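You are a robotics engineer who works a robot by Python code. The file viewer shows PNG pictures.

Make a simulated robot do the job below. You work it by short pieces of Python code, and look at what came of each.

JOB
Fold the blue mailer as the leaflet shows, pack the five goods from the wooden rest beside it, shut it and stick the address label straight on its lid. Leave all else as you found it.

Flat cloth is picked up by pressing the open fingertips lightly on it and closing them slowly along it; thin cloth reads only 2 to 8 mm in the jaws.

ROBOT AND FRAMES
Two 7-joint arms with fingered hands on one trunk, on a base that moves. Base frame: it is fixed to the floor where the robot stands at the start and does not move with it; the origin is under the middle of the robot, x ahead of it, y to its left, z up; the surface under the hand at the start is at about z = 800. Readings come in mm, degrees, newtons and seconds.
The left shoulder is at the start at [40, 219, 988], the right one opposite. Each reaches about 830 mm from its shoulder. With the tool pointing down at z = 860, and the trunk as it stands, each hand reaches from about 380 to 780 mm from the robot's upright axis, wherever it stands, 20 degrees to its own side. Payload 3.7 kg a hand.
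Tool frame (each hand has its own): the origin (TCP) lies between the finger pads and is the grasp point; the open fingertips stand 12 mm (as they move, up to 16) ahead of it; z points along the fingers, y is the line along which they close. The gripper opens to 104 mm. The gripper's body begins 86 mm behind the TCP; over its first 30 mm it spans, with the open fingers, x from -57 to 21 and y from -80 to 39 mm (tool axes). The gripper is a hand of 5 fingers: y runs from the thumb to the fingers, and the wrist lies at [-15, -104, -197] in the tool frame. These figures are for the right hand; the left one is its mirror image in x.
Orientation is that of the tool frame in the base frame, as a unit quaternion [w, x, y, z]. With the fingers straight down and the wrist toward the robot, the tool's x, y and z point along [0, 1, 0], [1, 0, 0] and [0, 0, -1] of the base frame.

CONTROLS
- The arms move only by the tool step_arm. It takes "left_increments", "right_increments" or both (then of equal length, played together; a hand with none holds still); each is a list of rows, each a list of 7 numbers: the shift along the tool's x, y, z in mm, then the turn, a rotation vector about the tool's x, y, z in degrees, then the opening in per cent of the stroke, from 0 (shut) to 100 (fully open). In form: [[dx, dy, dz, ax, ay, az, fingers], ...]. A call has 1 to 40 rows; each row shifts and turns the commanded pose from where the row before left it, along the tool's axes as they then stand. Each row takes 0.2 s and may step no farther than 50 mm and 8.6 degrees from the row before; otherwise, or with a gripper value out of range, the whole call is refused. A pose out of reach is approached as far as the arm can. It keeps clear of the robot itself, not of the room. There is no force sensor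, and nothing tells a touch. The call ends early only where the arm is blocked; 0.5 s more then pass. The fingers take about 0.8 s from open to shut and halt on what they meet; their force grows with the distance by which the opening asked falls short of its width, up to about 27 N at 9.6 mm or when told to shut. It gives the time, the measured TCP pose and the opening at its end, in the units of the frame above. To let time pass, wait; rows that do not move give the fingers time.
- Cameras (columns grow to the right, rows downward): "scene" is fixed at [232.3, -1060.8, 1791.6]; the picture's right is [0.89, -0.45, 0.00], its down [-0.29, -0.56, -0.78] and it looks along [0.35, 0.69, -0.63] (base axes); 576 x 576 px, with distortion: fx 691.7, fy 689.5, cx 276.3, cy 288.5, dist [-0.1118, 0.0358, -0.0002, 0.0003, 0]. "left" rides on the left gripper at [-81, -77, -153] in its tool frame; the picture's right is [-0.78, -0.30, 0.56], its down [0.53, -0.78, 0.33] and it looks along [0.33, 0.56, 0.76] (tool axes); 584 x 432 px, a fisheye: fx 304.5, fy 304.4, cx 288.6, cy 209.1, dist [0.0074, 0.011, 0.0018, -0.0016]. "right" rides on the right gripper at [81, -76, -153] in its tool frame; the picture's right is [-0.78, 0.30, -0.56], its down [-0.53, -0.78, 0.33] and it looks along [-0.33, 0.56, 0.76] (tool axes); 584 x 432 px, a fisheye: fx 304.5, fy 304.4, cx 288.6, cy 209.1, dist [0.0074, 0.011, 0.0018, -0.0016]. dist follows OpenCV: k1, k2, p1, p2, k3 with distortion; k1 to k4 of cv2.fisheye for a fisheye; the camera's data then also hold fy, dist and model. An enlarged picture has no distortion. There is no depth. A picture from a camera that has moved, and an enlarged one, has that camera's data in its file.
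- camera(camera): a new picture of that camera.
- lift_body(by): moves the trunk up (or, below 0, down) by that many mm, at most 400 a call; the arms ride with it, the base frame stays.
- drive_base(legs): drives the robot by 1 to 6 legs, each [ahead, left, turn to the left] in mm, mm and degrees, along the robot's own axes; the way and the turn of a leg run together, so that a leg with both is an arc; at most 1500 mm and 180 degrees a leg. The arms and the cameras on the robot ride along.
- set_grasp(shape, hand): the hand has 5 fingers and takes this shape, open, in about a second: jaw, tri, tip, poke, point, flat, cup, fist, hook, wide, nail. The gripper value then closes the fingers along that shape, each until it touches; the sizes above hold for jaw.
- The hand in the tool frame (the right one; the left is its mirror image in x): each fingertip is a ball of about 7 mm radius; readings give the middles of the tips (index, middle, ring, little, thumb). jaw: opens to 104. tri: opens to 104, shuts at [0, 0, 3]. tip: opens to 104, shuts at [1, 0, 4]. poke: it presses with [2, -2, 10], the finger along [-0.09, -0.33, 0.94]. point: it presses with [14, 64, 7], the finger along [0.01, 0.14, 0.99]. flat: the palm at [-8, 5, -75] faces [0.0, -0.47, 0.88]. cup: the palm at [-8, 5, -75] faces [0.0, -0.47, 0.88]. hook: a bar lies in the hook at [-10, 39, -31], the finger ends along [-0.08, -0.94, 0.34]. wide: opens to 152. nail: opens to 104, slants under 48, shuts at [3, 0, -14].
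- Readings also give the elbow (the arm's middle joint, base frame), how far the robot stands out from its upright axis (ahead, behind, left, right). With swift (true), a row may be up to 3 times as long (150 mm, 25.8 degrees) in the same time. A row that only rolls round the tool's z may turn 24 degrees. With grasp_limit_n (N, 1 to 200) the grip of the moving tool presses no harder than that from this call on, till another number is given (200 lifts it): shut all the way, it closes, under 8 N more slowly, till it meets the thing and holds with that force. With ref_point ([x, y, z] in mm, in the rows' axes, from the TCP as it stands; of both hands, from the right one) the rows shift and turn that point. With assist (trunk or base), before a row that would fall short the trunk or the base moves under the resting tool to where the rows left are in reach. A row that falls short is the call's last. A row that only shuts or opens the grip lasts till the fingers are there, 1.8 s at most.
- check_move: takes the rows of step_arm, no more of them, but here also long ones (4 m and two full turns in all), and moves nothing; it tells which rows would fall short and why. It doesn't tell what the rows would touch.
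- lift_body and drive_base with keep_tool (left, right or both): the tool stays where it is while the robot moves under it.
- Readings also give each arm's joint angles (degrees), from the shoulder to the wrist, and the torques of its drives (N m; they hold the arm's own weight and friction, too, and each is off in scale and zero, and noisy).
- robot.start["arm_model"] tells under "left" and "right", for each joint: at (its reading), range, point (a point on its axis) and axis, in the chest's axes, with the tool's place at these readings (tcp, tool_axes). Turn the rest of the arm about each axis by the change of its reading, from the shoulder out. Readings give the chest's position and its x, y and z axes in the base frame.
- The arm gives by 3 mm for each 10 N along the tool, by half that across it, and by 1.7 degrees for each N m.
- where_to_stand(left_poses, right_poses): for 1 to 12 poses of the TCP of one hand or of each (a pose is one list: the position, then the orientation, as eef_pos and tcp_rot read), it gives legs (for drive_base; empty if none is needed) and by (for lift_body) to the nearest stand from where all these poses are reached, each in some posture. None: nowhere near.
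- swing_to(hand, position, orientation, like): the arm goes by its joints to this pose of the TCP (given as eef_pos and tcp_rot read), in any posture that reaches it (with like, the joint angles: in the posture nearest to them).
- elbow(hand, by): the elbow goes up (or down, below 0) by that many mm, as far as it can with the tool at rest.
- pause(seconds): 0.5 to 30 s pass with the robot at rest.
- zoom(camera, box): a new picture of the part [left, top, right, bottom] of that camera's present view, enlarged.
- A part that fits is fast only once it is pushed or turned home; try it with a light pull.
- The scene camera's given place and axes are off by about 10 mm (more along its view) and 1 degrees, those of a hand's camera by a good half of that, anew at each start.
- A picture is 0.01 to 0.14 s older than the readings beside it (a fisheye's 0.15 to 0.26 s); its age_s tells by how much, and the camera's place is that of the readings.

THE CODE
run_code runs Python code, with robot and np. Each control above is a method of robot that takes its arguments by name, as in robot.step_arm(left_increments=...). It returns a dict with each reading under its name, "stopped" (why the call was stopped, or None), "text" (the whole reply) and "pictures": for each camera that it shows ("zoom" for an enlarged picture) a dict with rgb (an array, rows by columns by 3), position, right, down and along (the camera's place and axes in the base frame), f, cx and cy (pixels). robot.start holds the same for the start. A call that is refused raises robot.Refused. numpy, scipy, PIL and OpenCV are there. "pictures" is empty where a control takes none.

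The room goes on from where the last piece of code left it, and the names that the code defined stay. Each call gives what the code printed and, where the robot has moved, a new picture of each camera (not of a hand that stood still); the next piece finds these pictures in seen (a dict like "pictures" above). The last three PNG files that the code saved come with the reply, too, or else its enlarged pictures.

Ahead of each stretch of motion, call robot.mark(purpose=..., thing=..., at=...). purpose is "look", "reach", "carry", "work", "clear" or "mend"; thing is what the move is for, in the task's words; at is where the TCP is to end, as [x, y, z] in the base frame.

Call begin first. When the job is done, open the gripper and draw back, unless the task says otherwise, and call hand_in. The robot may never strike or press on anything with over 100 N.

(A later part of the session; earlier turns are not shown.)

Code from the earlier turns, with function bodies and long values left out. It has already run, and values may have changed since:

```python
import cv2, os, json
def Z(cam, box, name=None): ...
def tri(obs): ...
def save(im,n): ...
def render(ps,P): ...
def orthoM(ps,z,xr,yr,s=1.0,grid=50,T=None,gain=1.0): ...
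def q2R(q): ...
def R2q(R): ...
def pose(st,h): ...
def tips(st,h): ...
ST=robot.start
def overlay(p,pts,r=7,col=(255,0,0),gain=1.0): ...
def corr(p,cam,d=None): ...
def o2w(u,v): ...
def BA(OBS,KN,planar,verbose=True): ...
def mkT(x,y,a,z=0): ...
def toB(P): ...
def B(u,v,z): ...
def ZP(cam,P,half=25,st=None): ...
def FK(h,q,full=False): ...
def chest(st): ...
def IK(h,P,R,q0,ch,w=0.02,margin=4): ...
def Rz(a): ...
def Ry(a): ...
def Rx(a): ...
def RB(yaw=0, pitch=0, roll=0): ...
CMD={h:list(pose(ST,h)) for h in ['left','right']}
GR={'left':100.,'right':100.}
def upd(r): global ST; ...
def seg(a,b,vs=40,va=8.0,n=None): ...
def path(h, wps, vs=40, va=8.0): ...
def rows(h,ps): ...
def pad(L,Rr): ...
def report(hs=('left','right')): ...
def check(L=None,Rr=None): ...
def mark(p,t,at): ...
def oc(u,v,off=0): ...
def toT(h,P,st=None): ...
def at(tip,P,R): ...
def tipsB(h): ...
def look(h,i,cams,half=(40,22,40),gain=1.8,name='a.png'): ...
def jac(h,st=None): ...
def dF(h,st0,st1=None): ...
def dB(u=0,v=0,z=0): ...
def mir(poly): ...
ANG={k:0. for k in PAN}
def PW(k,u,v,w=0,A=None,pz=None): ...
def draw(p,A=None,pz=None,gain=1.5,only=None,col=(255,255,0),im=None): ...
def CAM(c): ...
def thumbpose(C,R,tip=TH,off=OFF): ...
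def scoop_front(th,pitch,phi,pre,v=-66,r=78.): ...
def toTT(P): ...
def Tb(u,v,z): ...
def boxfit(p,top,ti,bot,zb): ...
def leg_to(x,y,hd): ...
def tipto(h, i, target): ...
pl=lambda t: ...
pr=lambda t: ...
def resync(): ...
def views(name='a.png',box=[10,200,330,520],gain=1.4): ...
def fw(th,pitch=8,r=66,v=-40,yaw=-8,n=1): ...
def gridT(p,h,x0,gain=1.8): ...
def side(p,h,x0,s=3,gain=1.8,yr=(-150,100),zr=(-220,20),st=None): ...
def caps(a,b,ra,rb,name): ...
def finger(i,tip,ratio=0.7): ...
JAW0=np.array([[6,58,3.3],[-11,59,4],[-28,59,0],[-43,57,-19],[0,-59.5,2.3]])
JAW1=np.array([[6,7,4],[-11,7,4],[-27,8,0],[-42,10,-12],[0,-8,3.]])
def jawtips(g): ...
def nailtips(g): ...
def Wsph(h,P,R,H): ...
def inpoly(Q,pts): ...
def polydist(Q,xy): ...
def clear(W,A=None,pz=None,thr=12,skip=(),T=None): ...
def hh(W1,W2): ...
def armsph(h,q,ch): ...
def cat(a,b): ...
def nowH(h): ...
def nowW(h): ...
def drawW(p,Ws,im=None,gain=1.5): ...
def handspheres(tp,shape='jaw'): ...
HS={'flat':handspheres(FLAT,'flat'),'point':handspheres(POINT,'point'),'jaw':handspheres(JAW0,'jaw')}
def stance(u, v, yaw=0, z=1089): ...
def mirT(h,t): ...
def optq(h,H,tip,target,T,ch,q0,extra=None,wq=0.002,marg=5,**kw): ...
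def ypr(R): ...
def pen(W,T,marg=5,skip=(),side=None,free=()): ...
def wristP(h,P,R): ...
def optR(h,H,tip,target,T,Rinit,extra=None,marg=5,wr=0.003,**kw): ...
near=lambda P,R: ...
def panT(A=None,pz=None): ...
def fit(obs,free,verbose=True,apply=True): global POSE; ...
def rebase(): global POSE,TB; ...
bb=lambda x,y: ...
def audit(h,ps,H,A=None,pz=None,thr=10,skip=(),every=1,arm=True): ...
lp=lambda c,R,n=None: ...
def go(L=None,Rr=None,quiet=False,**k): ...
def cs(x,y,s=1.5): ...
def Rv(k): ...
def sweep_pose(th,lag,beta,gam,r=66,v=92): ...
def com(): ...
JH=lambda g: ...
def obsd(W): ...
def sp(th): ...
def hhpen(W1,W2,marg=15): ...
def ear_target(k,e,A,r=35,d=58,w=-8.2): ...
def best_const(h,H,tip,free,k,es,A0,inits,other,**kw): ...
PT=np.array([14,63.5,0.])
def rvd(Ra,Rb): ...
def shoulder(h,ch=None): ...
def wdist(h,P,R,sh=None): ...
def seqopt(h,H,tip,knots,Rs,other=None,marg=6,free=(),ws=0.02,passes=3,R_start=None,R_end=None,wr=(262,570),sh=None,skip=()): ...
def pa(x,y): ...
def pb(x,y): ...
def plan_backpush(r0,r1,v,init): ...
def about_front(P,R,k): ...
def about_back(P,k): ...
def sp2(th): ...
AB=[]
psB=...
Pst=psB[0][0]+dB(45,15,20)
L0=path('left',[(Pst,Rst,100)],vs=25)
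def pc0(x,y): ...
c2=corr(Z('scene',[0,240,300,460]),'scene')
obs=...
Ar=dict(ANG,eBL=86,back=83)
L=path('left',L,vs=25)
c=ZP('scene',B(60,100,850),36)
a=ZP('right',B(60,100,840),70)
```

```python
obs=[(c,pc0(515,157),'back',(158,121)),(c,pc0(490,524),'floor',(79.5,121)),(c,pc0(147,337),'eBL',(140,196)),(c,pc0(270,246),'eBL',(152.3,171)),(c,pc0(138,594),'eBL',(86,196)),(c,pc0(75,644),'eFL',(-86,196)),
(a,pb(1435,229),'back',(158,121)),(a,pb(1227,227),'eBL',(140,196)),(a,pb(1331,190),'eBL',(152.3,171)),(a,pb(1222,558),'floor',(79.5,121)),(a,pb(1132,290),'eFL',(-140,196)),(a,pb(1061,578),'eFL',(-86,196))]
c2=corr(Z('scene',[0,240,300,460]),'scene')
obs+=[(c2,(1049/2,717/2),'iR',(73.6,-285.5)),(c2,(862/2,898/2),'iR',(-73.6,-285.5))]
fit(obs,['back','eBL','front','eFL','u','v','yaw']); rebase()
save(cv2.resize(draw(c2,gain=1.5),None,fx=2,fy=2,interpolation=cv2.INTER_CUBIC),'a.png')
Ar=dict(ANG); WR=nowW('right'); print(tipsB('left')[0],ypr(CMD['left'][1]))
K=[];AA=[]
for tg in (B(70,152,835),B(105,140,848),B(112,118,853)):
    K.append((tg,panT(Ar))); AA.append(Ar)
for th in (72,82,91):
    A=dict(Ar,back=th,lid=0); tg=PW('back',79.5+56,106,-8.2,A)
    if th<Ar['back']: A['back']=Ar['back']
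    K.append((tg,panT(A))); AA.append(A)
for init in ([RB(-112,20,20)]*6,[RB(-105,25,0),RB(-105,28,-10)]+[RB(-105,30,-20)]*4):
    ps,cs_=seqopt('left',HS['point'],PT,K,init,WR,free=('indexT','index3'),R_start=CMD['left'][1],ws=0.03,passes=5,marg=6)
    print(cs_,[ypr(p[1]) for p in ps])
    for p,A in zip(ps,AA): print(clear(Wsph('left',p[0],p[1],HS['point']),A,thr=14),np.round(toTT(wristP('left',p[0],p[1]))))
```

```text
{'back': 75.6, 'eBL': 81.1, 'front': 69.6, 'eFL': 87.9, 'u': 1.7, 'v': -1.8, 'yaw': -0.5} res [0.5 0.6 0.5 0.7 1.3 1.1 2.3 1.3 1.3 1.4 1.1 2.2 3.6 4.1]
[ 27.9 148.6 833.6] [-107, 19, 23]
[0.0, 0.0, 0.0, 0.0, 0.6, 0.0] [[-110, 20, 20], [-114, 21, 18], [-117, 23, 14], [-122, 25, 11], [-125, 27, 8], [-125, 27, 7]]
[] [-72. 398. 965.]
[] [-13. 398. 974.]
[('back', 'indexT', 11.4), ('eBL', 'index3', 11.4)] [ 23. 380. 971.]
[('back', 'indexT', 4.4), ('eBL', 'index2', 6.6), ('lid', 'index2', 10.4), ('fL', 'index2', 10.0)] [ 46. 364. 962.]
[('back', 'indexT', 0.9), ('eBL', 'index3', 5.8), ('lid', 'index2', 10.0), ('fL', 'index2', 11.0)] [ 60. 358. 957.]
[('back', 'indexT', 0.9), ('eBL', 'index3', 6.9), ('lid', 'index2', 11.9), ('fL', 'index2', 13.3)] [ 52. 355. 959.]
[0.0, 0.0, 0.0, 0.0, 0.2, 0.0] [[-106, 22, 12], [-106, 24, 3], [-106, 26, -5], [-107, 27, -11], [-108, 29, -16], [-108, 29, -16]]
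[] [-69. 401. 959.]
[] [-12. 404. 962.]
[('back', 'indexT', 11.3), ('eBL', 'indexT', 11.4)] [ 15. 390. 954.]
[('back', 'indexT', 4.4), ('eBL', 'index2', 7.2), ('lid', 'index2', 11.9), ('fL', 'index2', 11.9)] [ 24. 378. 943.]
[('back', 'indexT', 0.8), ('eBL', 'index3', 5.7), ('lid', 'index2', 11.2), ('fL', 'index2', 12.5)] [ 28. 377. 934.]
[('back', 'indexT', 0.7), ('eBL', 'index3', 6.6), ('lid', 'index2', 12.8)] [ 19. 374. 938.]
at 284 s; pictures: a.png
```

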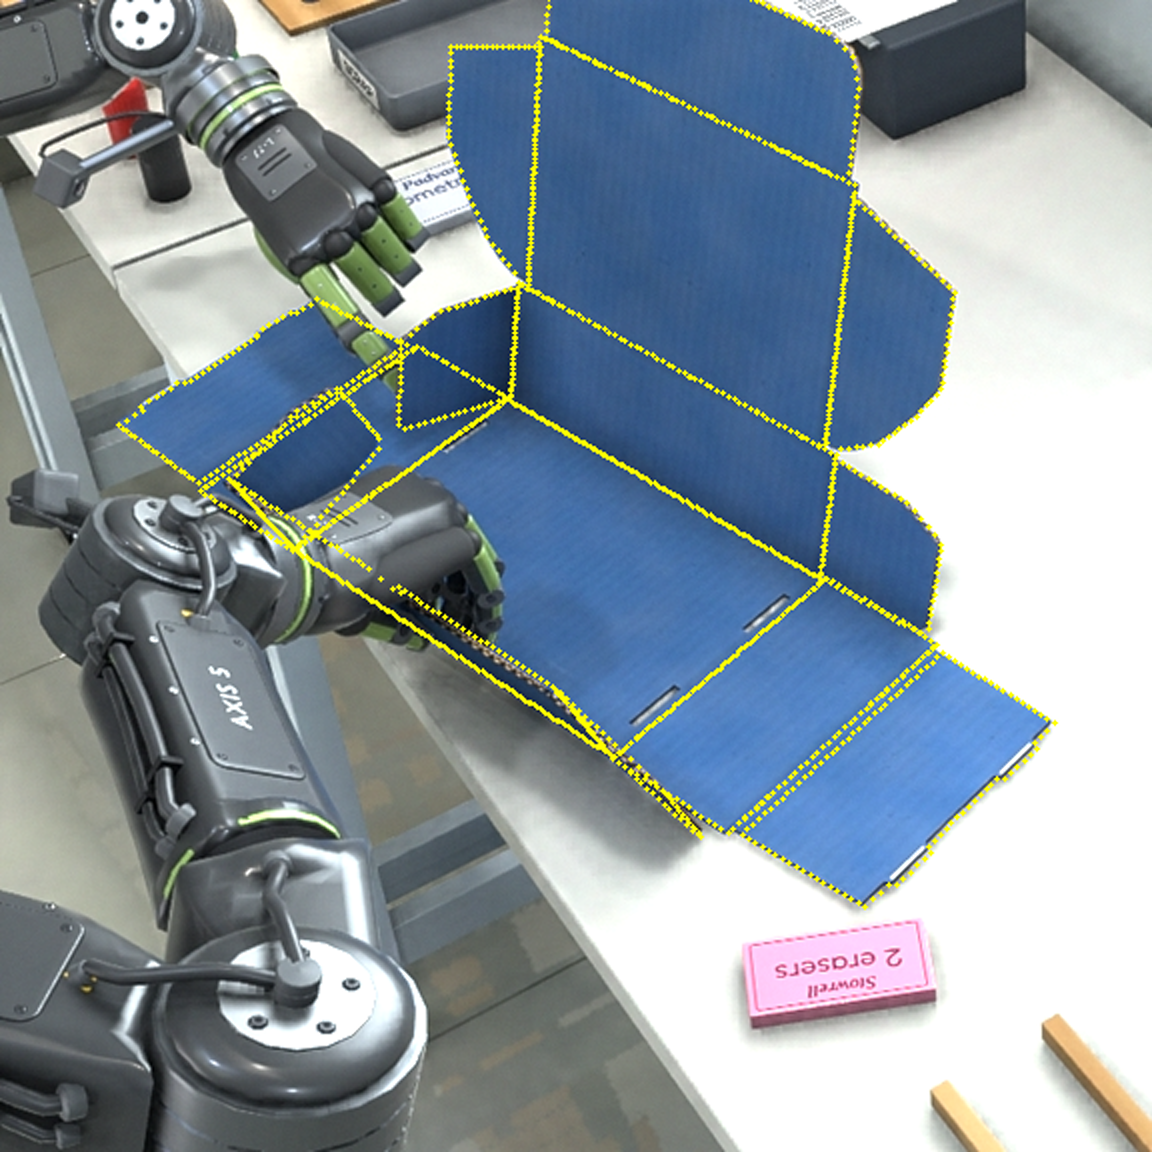

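```python
K=K[:5]; A=dict(Ar,back=93,lid=0); K.append((PW('back',79.5+56,106,-7.5,A),panT(A)))
ps,cs_=seqopt('left',HS['point'],PT,K,[RB(-108,21,16),RB(-110,23,10)]+[RB(-114,26,0)]*4,WR,free=('indexT','index3'),R_start=CMD['left'][1],ws=0.03,passes=5,marg=6)
print(cs_,[ypr(p[1]) for p in ps])
Pa,Ra=pose(ST,'right'); P1,R1=about_front(Pa,CMD['right'][1],17)
Rr=path('right',[(P1+dB(1,0,-7),R1,None,4)])
L=path('left',[(p[0],p[1],100) for p in ps[:4]],vs=22)+path('left',[(ps[3][0],ps[3][1],100,1)])[:0]
L+=seg(ps[3],ps[4],6,7)+seg(ps[4],ps[5],5,7)
mark('work','back and front wall of the mailer',L[-1][0])
go(L,Rr); print(tipsB('left')[0])
upd(robot.pause(seconds=2))
ANG.update(back=91,front=87)
c=ZP('scene',B(60,100,850),36); a=ZP('right',B(30,110,840),90)
save(np.hstack([cv2.resize(draw(x,gain=2.0),(864,864),interpolation=cv2.INTER_CUBIC) for x in (c,a)]),'a.png')
```

```text
[0.0, 0.0, 0.0, 0.0, 0.3, 0.0] [[-109, 21, 17], [-112, 22, 12], [-114, 24, 7], [-116, 26, 2], [-119, 28, -1], [-119, 28, -1]]
left B [123.6 147.7 828.6] err [ 0.7 -0.8  1.2] rot [ 0.3 -0.1  0.4] gap 96.1 q [44, 40, -19, 59, 108, -97, -82]
right B [-77.3  -4.5 837.6] err [0.9 1.3 7.5] rot [-0.1 -0.5  0.4] gap 0.0 q [83, 23, -94, 115, 49, -67, 65]
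[ 86.4 105.3 857.3]
at 288 s; pictures: scene, right, left, a.png
```

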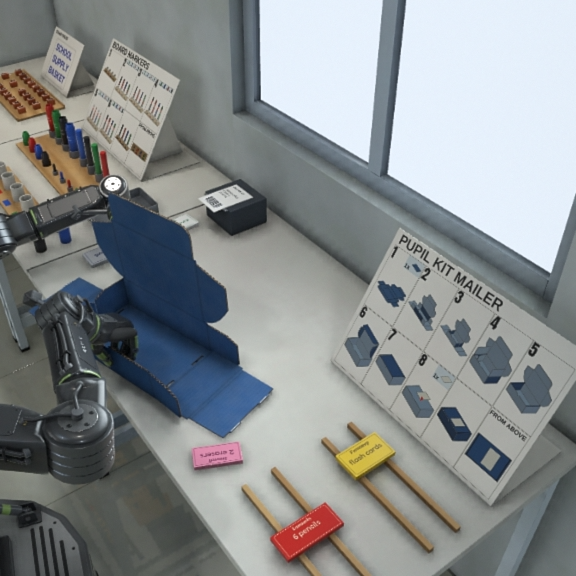

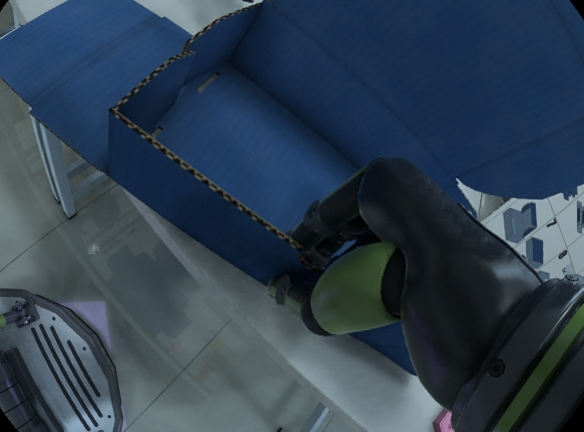

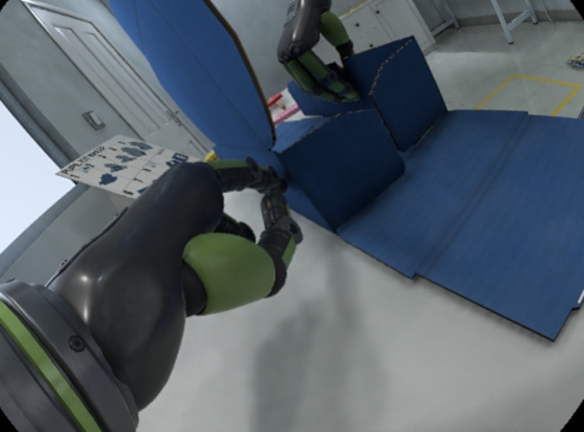

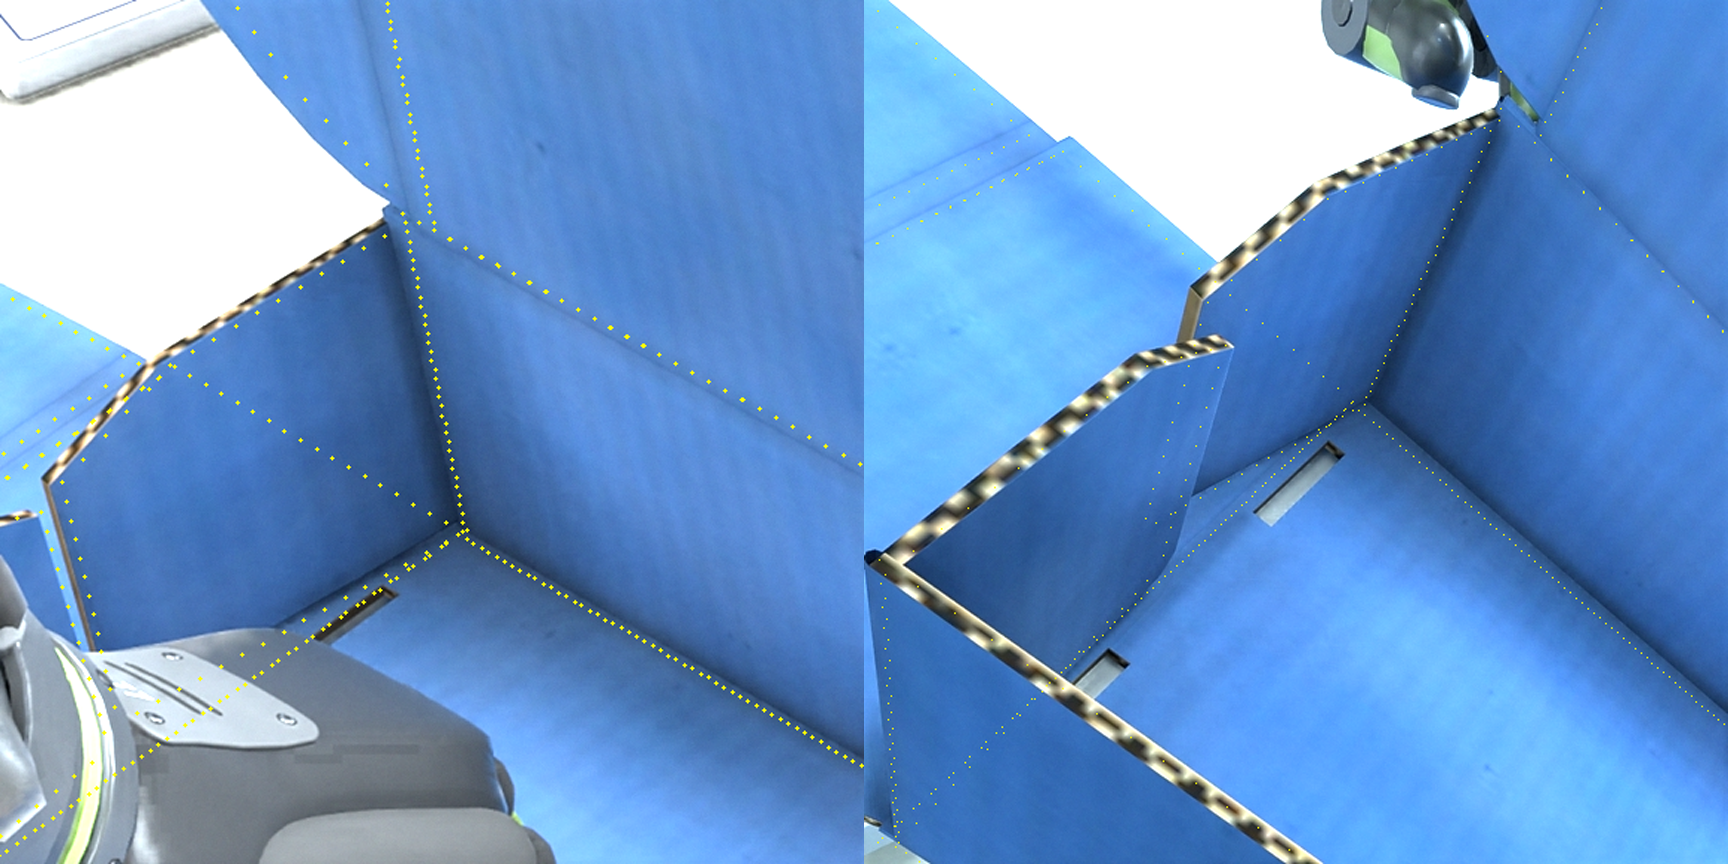

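```python
ANG.update(back=85,front=87,lid=1); WR=nowW('right'); Ar=dict(ANG)
def sideA(A,sd,th,ph):
    A=dict(A); A['o'+sd]=th; A['s'+sd]=A['i'+sd]=ph/2; return A
def inner_pt(sd,A,u,d,w=-8.2):
    s=1 if sd=='L' else -1
    return PW('i'+sd,u,s*(208.5+d),w,A)
print(toTT(B(0,0,800)),[np.round(toTT(B(u,v,800))[:2]).tolist() for u,v in ((-73.6,285.5),(-58,274),(-80,123))])
K=[];AA=[]
for tg in (B(-40,305,830),B(-58,305,800),B(-60,292,789)):
    K.append((tg,panT(Ar))); AA.append(Ar)
for th,ph,d,u,w in ((2,0,66,-58,-14),(12,5,62,-54,-12),(24,10,58,-44,-9),(37,15,55,-30,-8.2),(50,21,54,-20,-8.2),(62,26,52,-16,-8.2)):
    A=sideA(Ar,'L',th,ph); K.append((inner_pt('L',A,u,d,w),panT(A))); AA.append(A)
init=[RB(-70,45,15)]+[RB(-60,50,15)]*3+[RB(-65,50,12),RB(-72,50,8),RB(-80,50,4),RB(-86,50,0),RB(-90,50,0)]
ps,cs_=seqopt('left',HS['point'],PT,K,init,WR,free=('indexT','index3','index2'),R_end=RB(-90,50,0),ws=0.03,passes=5,marg=9,wr=(275,570))
print(cs_,[ypr(p[1]) for p in ps])
audit('left',ps,HS['point'],AA,thr=16)
for p in ps: print(np.round(toTT(wristP('left',p[0],p[1]))),round(wdist('left',p[0],p[1])))
```

```text
[-92.4   7.  800. ] [[-245.0, 259.0], [-227.0, 253.0], [-204.0, 102.0]]
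[0.0, 0.0, 0.0, 0.0, 0.0, 0.0, 0.0, 0.0, 0.0] [[-61, 50, 14], [-62, 49, 13], [-64, 49, 12], [-66, 50, 11], [-70, 50, 9], [-74, 50, 7], [-79, 50, 6], [-83, 50, 4], [-87, 50, 2]]
0 ik 0 [-26, 0, 62, 114, 108, -84, -94] []
1 ik 0 [-27, -3, 61, 110, 108, -87, -99] [('iL', 'indexT', 9.1)]
2 ik 0 [-26, -3, 59, 109, 107, -87, -100] [('iL', 'indexT', 6.0)]
3 ik 0 [-25, -2, 56, 110, 106, -87, -98] [('iL', 'index2', 2.1)]
4 ik 0 [-24, 2, 56, 113, 107, -87, -90] [('iL', 'index2', 3.5)]
5 ik 0 [-22, 7, 54, 117, 108, -87, -80] [('iL', 'indexT', 1.5)]
6 ik 0 [-17, 12, 50, 117, 108, -86, -72] [('iL', 'indexT', 0.7)]
7 ik 0 [-12, 16, 44, 118, 106, -85, -65] [('iL', 'indexT', 0.7)]
8 ik 0 [-7, 18, 39, 117, 105, -84, -61] [('iL', 'indexT', 0.6)]
[-383.  489.  837.] 365
[-397.  486.  807.] 381
[-389.  478.  796.] 386
[-373.  469.  798.] 384
[-353.  474.  830.] 369
[-323.  471.  865.] 355
[-284.  461.  894.] 352
[-249.  443.  917.] 351
[-219.  420.  928.] 354
at 288 s; pictures: none, as the robot has not moved
```

```python
p1,A1=ps,AA
K=[(tg,panT(Ar)) for tg in (B(106,110,858),B(110,150,866),B(80,205,895),B(20,250,905),B(-25,290,875))]
init=[CMD['left'][1],RB(-114,25,2),RB(-104,25,6),RB(-88,30,10),RB(-72,42,12)]
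pt,cs_=seqopt('left',HS['point'],PT,K,init,WR,free=('indexT','index3','index2'),R_start=CMD['left'][1],R_end=p1[0][1],ws=0.03,passes=4,marg=8,wr=(275,570))
print(cs_,[ypr(p[1]) for p in pt])
L=path('left',[(pt[0][0],pt[0][1],100,2)]+[(p[0],p[1],100) for p in pt[1:]+p1[:2]],vs=38,va=7.5)
print(len(L)); audit('left',L,HS['point'],Ar,thr=35,skip=('back','eBL','lid','fL','floor','oL','sL')); check(L)
```

```text
[0.0, 0.0, 0.0, 0.0, 0.0] [[-112, 29, 2], [-105, 30, 5], [-96, 32, 8], [-85, 37, 11], [-73, 43, 13]]
14
0 ik 0 [42, 41, -17, 60, 108, -94, -83] []
1 ik 0 [40, 42, -15, 62, 108, -91, -82] []
2 ik 0 [34, 45, -11, 68, 110, -88, -81] [('caps', 'forearm', 32.6)]
3 ik 0 [27, 48, -7, 73, 112, -85, -81] [('caps', 'forearm', 31.5)]
4 ik 0 [15, 52, 4, 83, 114, -80, -78] []
5 ik 0 [2, 53, 17, 92, 115, -78, -76] []
6 ik 0 [-8, 49, 27, 99, 115, -76, -74] []
7 ik 0 [-16, 45, 36, 106, 114, -75, -73] []
8 ik 0 [-22, 40, 43, 111, 113, -75, -72] []
9 ik 0 [-29, 30, 49, 116, 113, -75, -77] []
10 ik 0 [-33, 20, 54, 118, 114, -75, -83] []
11 ik 0 [-34, 12, 54, 117, 114, -74, -90] []
12 ik 0 [-34, 5, 55, 114, 115, -74, -98] [('iL', 'indexT', 25.0), ('table', 'indexT', 29.3)]
13 ik 0 [-35, 2, 53, 110, 115, -77, -103] [('iL', 'indexT', 9.1), ('table', 'indexT', 31.7)]
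every row is in reach
left fingertips at the last pose, as now bent (base frame): [[257.0, 223.0, 801.0], [201.0, 298.0, 790.0], [205.0, 313.0, 794.0], [208.0, 324.0, 800.0], [222.0, 246.0, 792.0]]
at 288 s; pictures: scene
```

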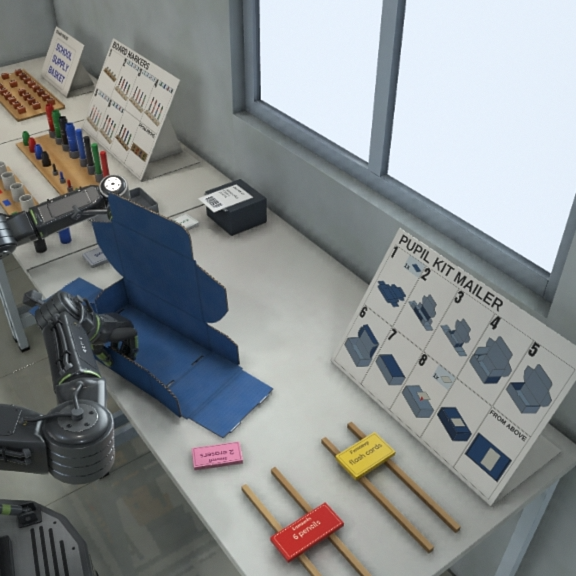

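```python
mark('reach','left side wall of the mailer',L[-1][0])
go(L); print(tipsB('left')[0],toTT(ST['left_elbow']))
c=ZP('scene',B(60,100,850),36); a=ZP('right',B(30,110,840),90); b=CAM('left')
save(np.hstack([cv2.resize(draw(x,gain=2.0),(700,700),interpolation=cv2.INTER_CUBIC) for x in (c,a)]),'a.png')
save(cv2.resize(draw(b,gain=1.6),None,fx=1.8,fy=1.8,interpolation=cv2.INTER_CUBIC),'b.png')
```

```text
left B [-55.3 351.8 756.5] err [ 0.2 -1.2  0.3] rot [ 0.1 -0.2  0.2] gap 0.0 q [-39, 5, 50, 111, 119, -72, -105]
[-57.4 304.1 799.8] [-650.7  339.3  840.6]
at 292 s; pictures: scene, left, a.png, b.png
```

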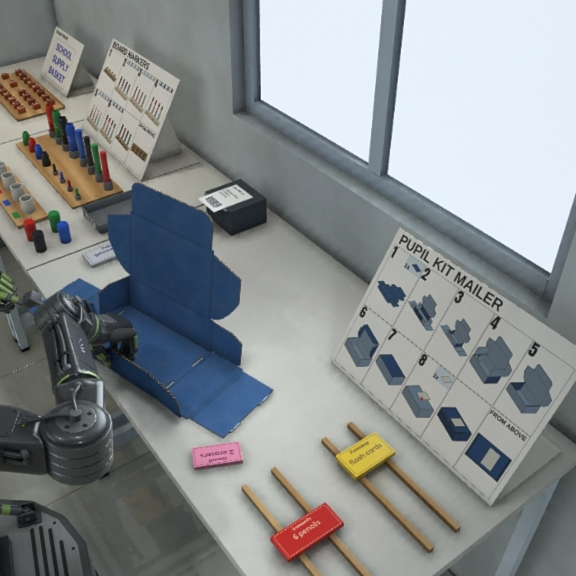

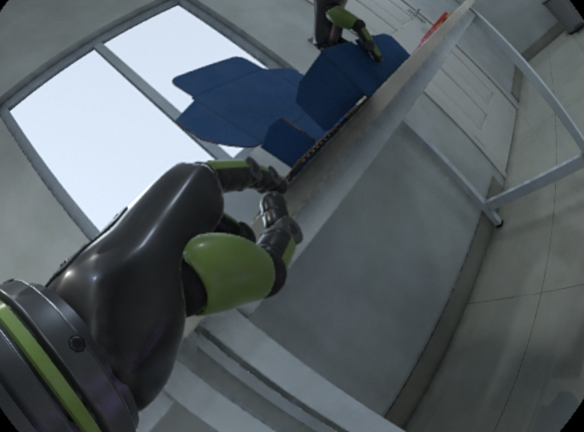

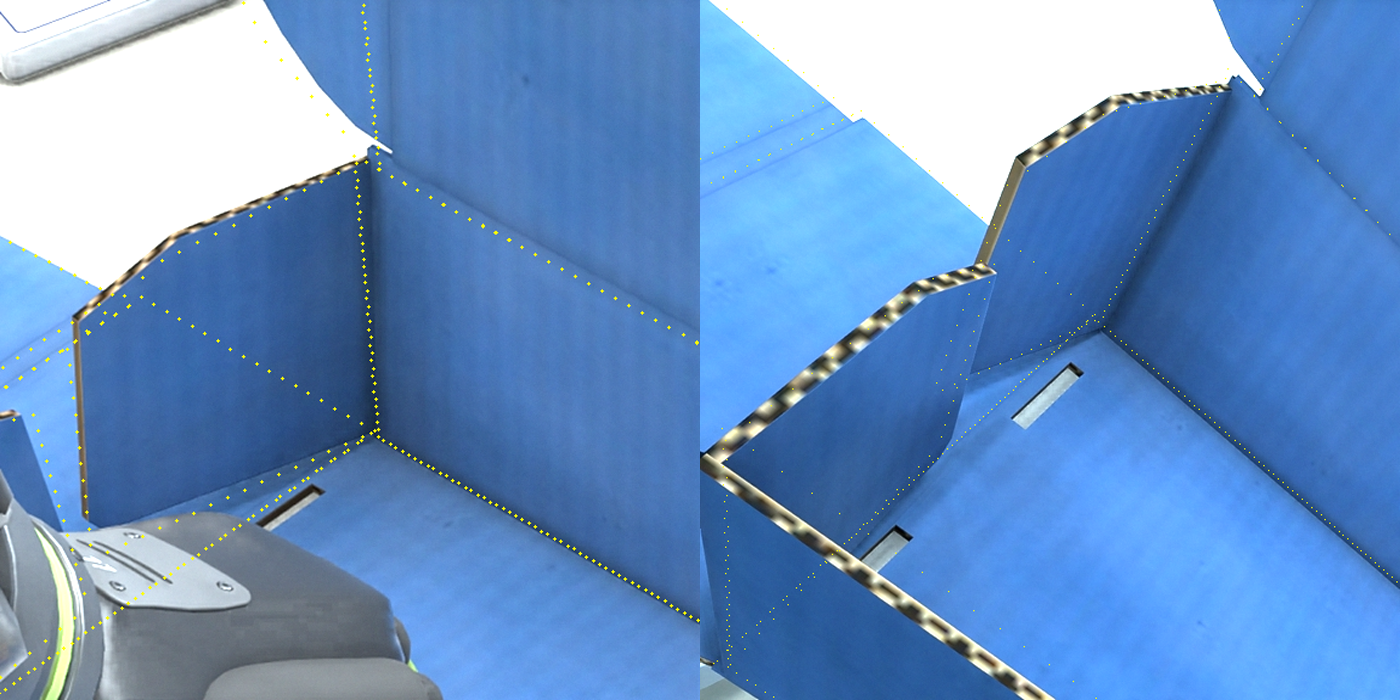

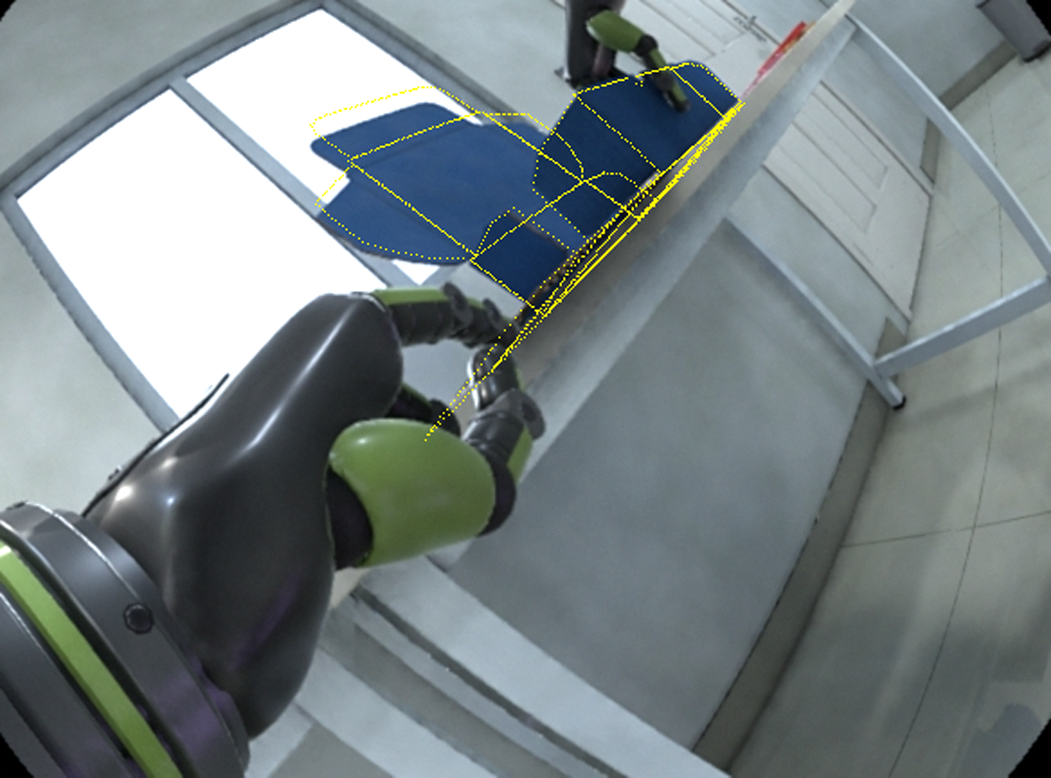

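```python
def q7c(x,y): return (x*576/700,y*576/700)
def q7a(x,y): return ((x-700)*584/700,y*584/700)
obs=[(c,q7c(372,148),'back',(158,121)),(c,q7c(375,432),'floor',(79.5,121)),(c,q7c(76,318),'eBL',(140,196)),(c,q7c(171,236),'eBL',(152.3,171)),
(a,q7a(1235,78),'back',(158,121)),(a,q7a(1020,160),'eBL',(140,196)),(a,q7a(1112,99),'eBL',(152.3,171)),(a,q7a(1103,328),'floor',(79.5,121)),(a,q7a(990,268),'eFL',(-140,196)),(a,q7a(915,286),'eFL',(-152.3,171)),(a,q7a(951,441),'eFL',(-86,196)),(a,q7a(864,120),'oL',(80.5,202.5))]
fit(obs,['back','eBL','front','eFL','u','v'],apply=False)
ANG.update(back=82.5,lid=-1)
L=path('left',[(p1[2][0]+[0,0,-2],p1[2][1],100,1),(p1[3][0]+[0,0,-1],p1[3][1],100,2)]+[(p[0],p[1],100) for p in p1[4:-1]]+[(at(mirT('left',PT),inner_pt('L',A1[-1],-16,52),RB(-90,50,0)),RB(-90,50,0),100)],vs=22,va=7)
mark('work','left side wall of the mailer',L[-1][0])
go(L); print(tipsB('left')[0])
ANG.update(oL=62,sL=13,iL=13)
a,b,c=views(box=[0,190,260,450])
```

```text
{'back': 81.0, 'eBL': 79.0, 'front': 83.2, 'eFL': 88.3, 'u': -1.6, 'v': -1.7} res [0.9 2.7 1.  1.1 1.3 1.  1.3 0.8 0.7 1.3 1.6 0.8]
left B [ -2.3 211.8 879.7] err [-0.3 -1.  -0.5] rot [ 0.2 -0.1  0.3] gap 0.0 q [-20, 40, 27, 114, 124, -63, -71]
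[-16.4 172.8 928.7]
at 296 s; pictures: scene, left, a.png
```

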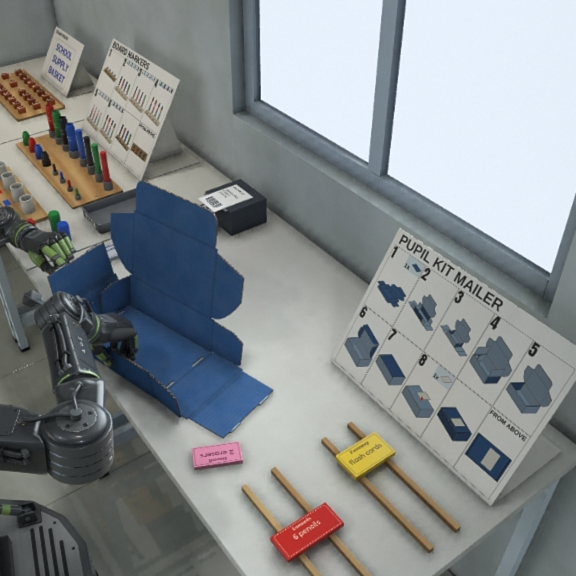

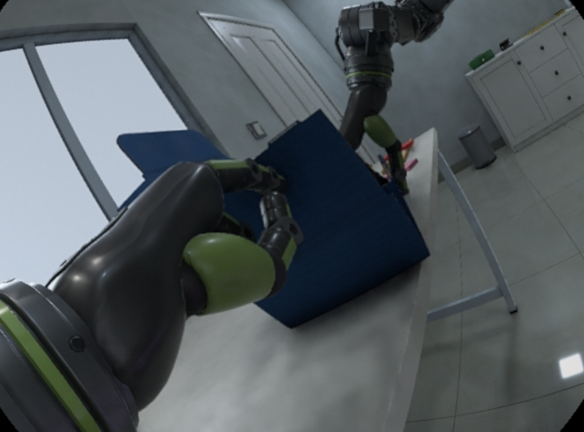

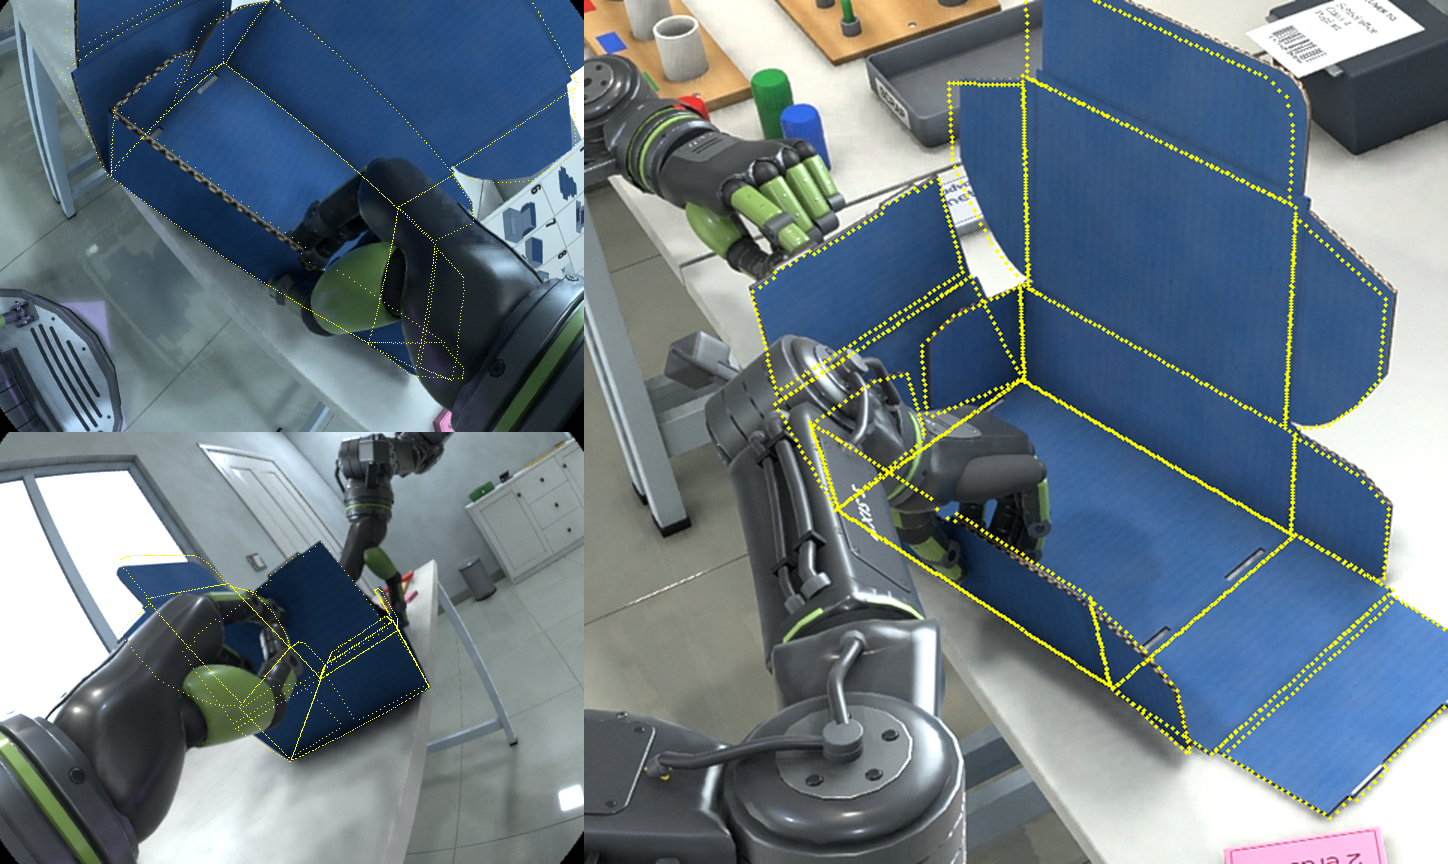

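```python
print(JAW0,JAW1)
def jt(g):
    t=jawtips(g).copy(); t[:,2]+=4*np.sin(np.pi*g/100); return t
JH2=lambda g:handspheres(jt(g),'jaw')
def roll_pose(sd,th,ph,d,hT,offT,uc,g=None,A0=None,pitch=None):
    # fingers on the inner wall's outer face at d; thumb at height hT along the outer wall, offT off its face
    s=1 if sd=='L' else -1; h='left' if sd=='L' else 'right'; A=sideA(A0 or ANG,sd,th,ph)
    F=toB(inner_pt(sd,A,uc,d,-8.0)); Tt=toB(PW('o'+sd,uc,s*(123.3+hT),-8.3-offT,A))
    dv,dz=-s*(F[1]-Tt[1]),F[2]-Tt[2]
    if pitch is None: pitch=np.degrees(np.arctan2(dz,dv))
    if g is None: g=np.clip((np.hypot(dv,dz)-15)/104*100,0,100)
    R=RB(-90*s,pitch,0); t=jt(g)[1].copy(); t[0]=0
    return B(*F)-R@t,R,float(g),A
KN=[(74,32,52,60,40,100,50),(84,38,52,60,20,82,50),(89,48,51,60,6,70,50),(90,61,50,57,1.5,None,None),(90,76,50,55,1.2,None,None),(90,95,50,52,1.2,None,None),(90,115,50,47,1.2,None,None),(90,135,50,41,1.2,None,None),(90,152,50,36,1,None,None),(90,166,50,31,1,None,None),(90,178,50,29,0.5,None,None)]
ANG.update(back=80,lid=-2,front=88)
rp=[roll_pose('L',th,ph,d,hT,o,-10,g,pitch=p) for th,ph,d,hT,o,g,p in KN]
for r_ in rp: print(np.round(toB(r_[0]),1),ypr(r_[1]),round(r_[2],1))
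print('now',toB(CMD['left'][0]),[clear(Wsph('left',*CMD['left'],JH2(g)),thr=12) for g in (100,60,20)])
audit('left',[r_[:3] for r_ in rp],JH2,[r_[3] for r_ in rp],thr=10)
print([hh(Wsph('left',r_[0],r_[1],JH2(r_[2])),WR) for r_ in rp[::2]]); print([clear(WR,r_[3],thr=30,skip=('front',)) for r_ in rp[4:8]])
```

```text
[[  6.   58.    3.3]
 [-11.   59.    4. ]
 [-28.   59.    0. ]
 [-43.   57.  -19. ]
 [  0.  -59.5   2.3]] [[  6.   7.   4.]
 [-11.   7.   4.]
 [-27.   8.   0.]
 [-42.  10. -12.]
 [  0.  -8.   3.]]
[-10.  179.5 893.1] [-90, 50, 0] 100.0
[-10.  146.1 900.3] [-90, 50, 0] 82.0
[-10.  123.9 898.1] [-90, 50, 0] 70.0
[-10.  112.2 893.3] [-90, 48, 0] 61.4
[-10.  107.5 887.2] [-90, 39, 0] 59.8
[-10.  103.9 878. ] [-90, 28, 0] 56.0
[-10.  103.3 866.9] [-90, 19, 0] 49.8
[-10.  105.8 855.6] [-90, 11, 0] 40.5
[-10.  109.9 846.8] [-90, 5, 0] 29.7
[-10.  115.  839.9] [-90, 4, 0] 19.4
[-10.  119.5 835.9] [-90, 1, 0] 9.2
now [ -2.  212.9 880.2] [[('iL', 'middleT', 0.2)], [('iL', 'middleT', 11.3)], []]
0 ik 0 [-17, 41, 22, 118, 121, -58, -66] [('iL', 'middleT', -0.0)]
1 ik 0 [-11, 42, 15, 119, 116, -53, -62] [('iL', 'middleT', -0.0)]
2 ik 0 [-8, 41, 10, 119, 113, -50, -60] [('iL', 'middleT', -0.0)]
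3 ik 0 [-6, 42, 6, 120, 109, -48, -57] [('eFL', 'thumbT', 2.5), ('oL', 'thumbT', 2.4), ('iL', 'middleT', -0.0)]
4 ik 0 [-1, 48, 1, 122, 100, -48, -45] [('eFL', 'thumb2', 1.7), ('oL', 'thumb2', 1.5), ('iL', 'middleT', -0.0)]
5 ik 0 [8, 52, -6, 123, 89, -53, -31] [('eFL', 'thumb2', 0.6), ('oL', 'thumb2', 0.4), ('iL', 'middleT', -0.0)]
6 ik 0 [17, 52, -13, 123, 81, -62, -22] [('eFL', 'thumb2', -0.3), ('oL', 'thumb2', -0.4), ('iL', 'indexT', -0.1)]
7 ik 0 [23, 51, -19, 122, 77, -69, -17] [('eFL', 'thumb2', -0.8), ('oL', 'thumb2', -1.0), ('iL', 'indexT', -0.2)]
8 ik 0 [27, 50, -23, 121, 74, -74, -14] [('eFL', 'thumb2', -1.2), ('oL', 'thumb2', -1.4), ('iL', 'indexT', -0.2)]
9 ik 0 [27, 51, -23, 121, 73, -75, -14] [('eFL', 'thumb2', -1.1), ('oL', 'thumb2', -1.2), ('iL', 'indexT', -0.2)]
10 ik 0 [28, 51, -25, 121, 73, -77, -14] [('eFL', 'thumb2', -1.5), ('oL', 'thumb2', -1.7), ('iL', 'indexT', -0.1)]
[(122.2, 'indexT', 'palm'), (76.5, 'indexT', 'palm'), (61.9, 'indexT', 'index1'), (62.3, 'indexT', 'index1'), (70.4, 'index1', 'index1'), (76.0, 'index1', 'palm')]
[[('floor', 'middleT', 24.8), ('iL', 'index1', 27.8), ('table', 'middleT', 26.8)], [('floor', 'middleT', 24.8), ('iL', 'index1', 26.2), ('table', 'middleT', 26.8)], [('floor', 'middleT', 24.8), ('table', 'middleT', 26.8)], [('floor', 'middleT', 24.8), ('table', 'middleT', 26.8)]]
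at 296 s; pictures: none, as the robot has not moved
```

```python
KN=[(74,32,52,60,40,100,50),(84,38,52,60,20,82,50),(89,48,51,60,6,70,50),(90,61,50,57,2.5,None,None),(90,76,50,55,2.5,None,None),(90,95,50,52,2.5,None,None),(90,115,50,47,2.5,None,None),(90,135,50,41,2.5,None,None),(90,152,50,36,2.2,None,None),(90,166,50,31,2,None,None),(90,178,50,29,1,None,None)]
rp=[roll_pose('L',th,ph,d,hT,o,-10,g,pitch=p) for th,ph,d,hT,o,g,p in KN]
def quant(L,g0,step=3.3):
    out=[]; g=g0
    for P,R,x in L:
        if abs(x-g)>=step: g=x
        out.append((P,R,float(g)))
    return out
mark('work','left side wall of the mailer',rp[5][0])
upd(robot.set_grasp(shape='jaw',hand='left')); GR['left']=100
print(tipsB('left'))
Pa,Ra=pose(ST,'right'); P1,R1=about_front(Pa,CMD['right'][1],5)
Rr=path('right',[(P1+dB(0.5,0,-7),R1,None,3)])
L=quant(path('left',[r_[:3] for r_ in rp[:6]],vs=13,va=5),100)
go(L,Rr); print(tipsB('left'))
ANG.update(rp[5][3])
a,b,c=views(box=[20,210,220,410])
```

```text
[[ -9.1 172.2 921.8]
 [  8.7 171.4 918.3]
 [ 24.2 178.3 917.2]
 [ 39.4 194.  924.6]
 [ -3.4 244.2 836. ]]
left B [-11.6 101.9 879.4] err [-1.6 -2.6  1.4] rot [ 0.1 -0.2  0.1] gap 61.2 q [10, 57, -11, 124, 90, -48, -29]
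right B [-75.5  -5.1 836.6] err [-0.9  0.3  7.2] rot [-0.1 -0.7  0.5] gap 0.0 q [84, 21, -93, 111, 57, -68, 61]
[[-17.4  66.6 892.7]
 [ -0.3  67.9 894.1]
 [ 15.4  68.  896.9]
 [ 31.9  71.7 908.5]
 [-11.5 135.2 858. ]]
at 301 s; pictures: scene, right, left, a.png
```

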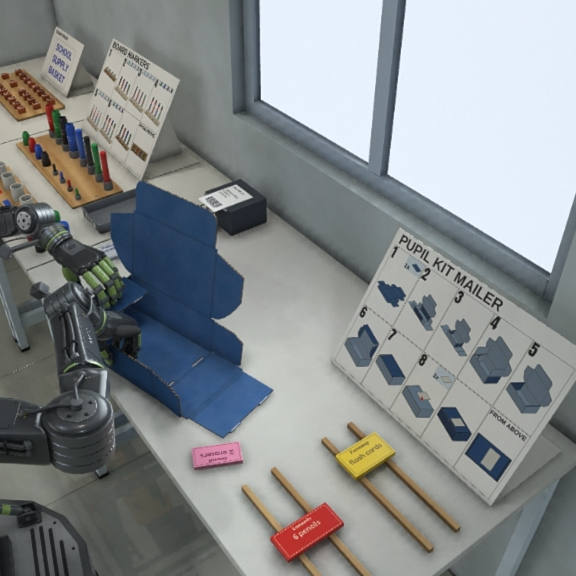

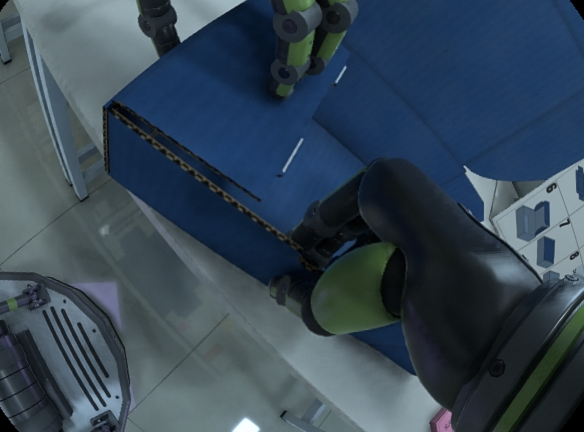

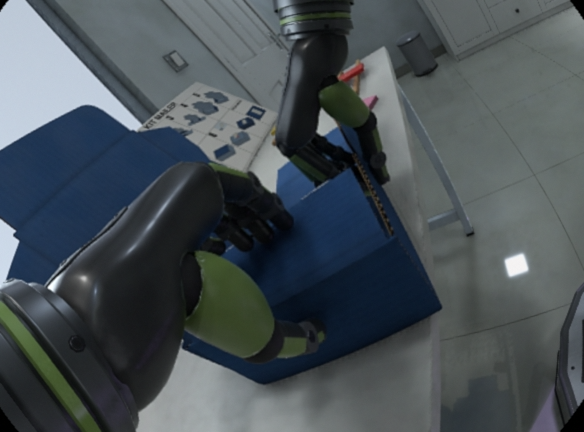

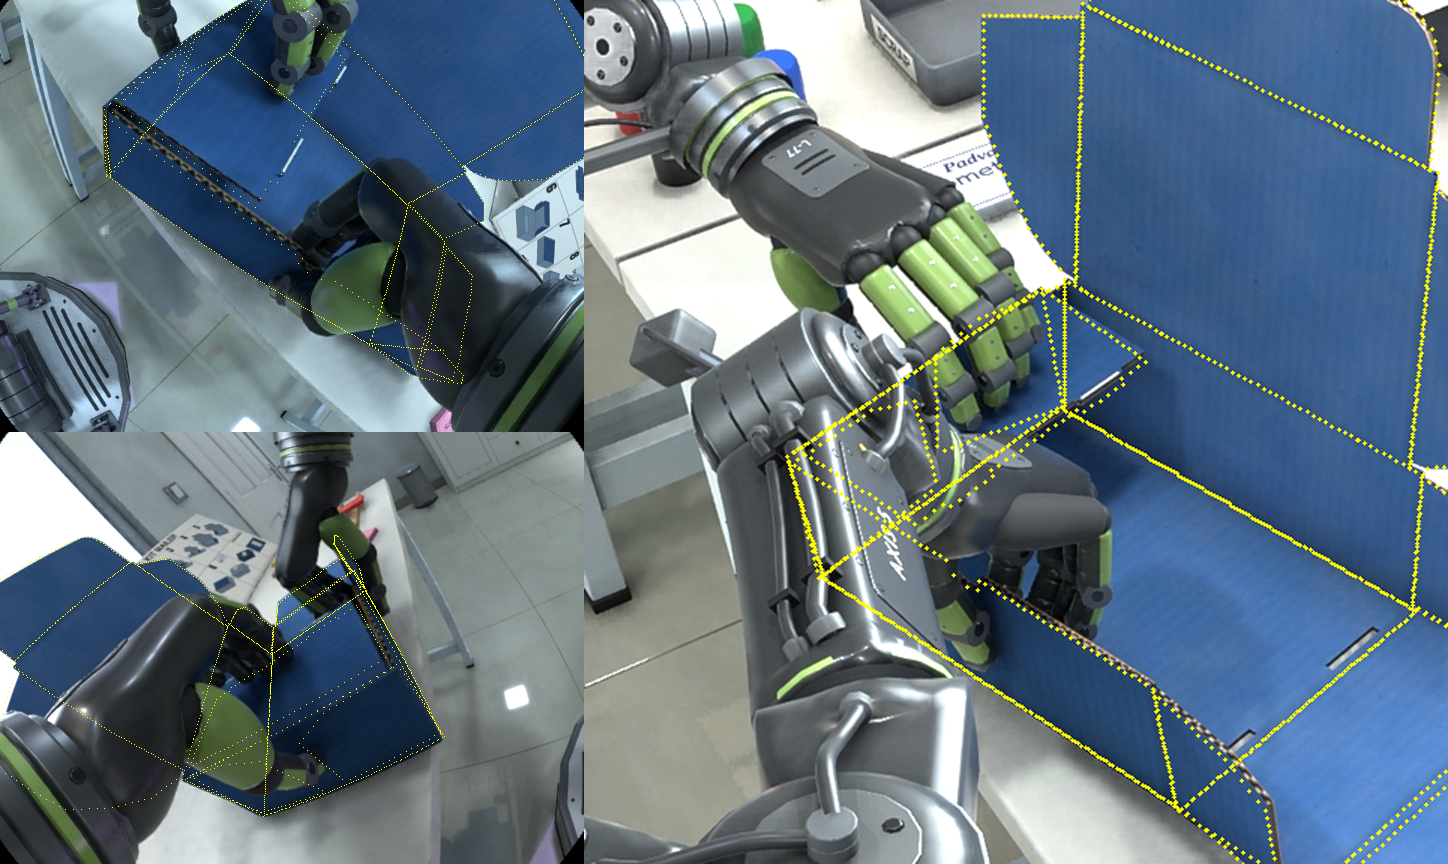

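```python
c=ZP('scene',B(75,105,865),26); a=ZP('right',B(-70,105,875),50); b=ZP('left',B(-75,115,860),50)
save(np.hstack([cv2.resize(draw(x,gain=2.0),(640,640),interpolation=cv2.INTER_CUBIC) for x in (c,a,b)]),'a.png')
```

```text
at 301 s; pictures: a.png
```

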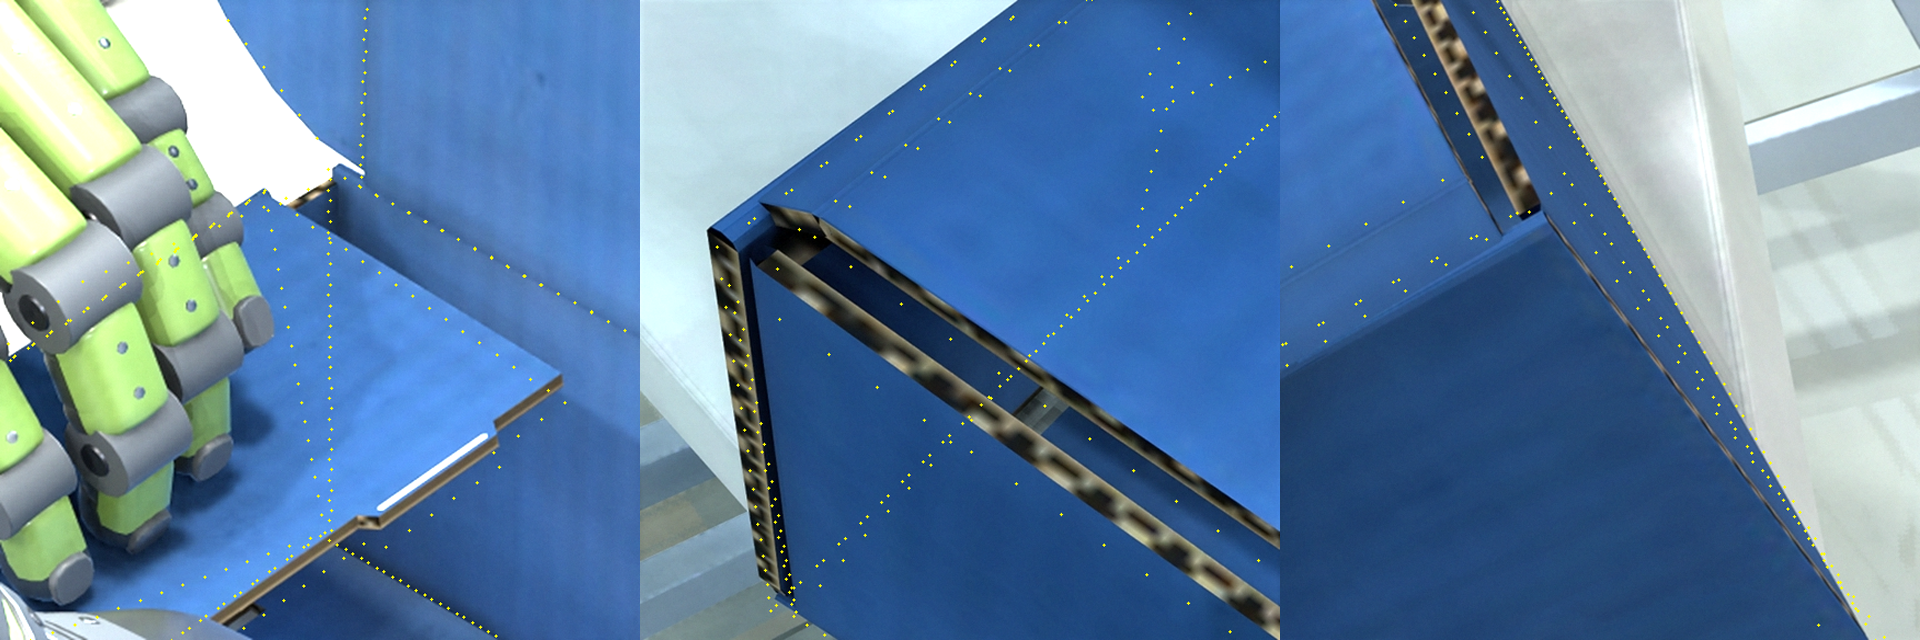

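```python
st2=ST
L=quant(path('left',[r_[:3] for r_ in rp[6:9]],vs=7,va=4),GR['left'])
print([round(x[2]) for x in L])
mark('work','left inner side wall of the mailer',L[-1][0])
go(L); print(tipsB('left'),dF('left',st2))
ANG.update(rp[8][3])
c=ZP('scene',B(60,100,850),32); a=ZP('right',B(-20,100,840),90)
save(np.hstack([cv2.resize(draw(x,gain=2.2),(864,864),interpolation=cv2.INTER_CUBIC) for x in (c,a)]),'a.png')
```

```text
[58, 53, 53, 46, 42, 36, 31]
left B [-10.5 103.8 861.1] err [-0.5 -6.7 14.3] rot [-2.1 -1.   0.1] gap 48.4 q [31, 54, -27, 122, 76, -69, -12]
[[-16.4  71.7 861. ]
 [  0.3  69.8 861.9]
 [ 16.9  75.8 865.5]
 [ 32.2  75.9 877.8]
 [-10.7 131.7 853.8]] [  0.5   4.5 -21.5]
at 302 s; pictures: scene, left, a.png
```

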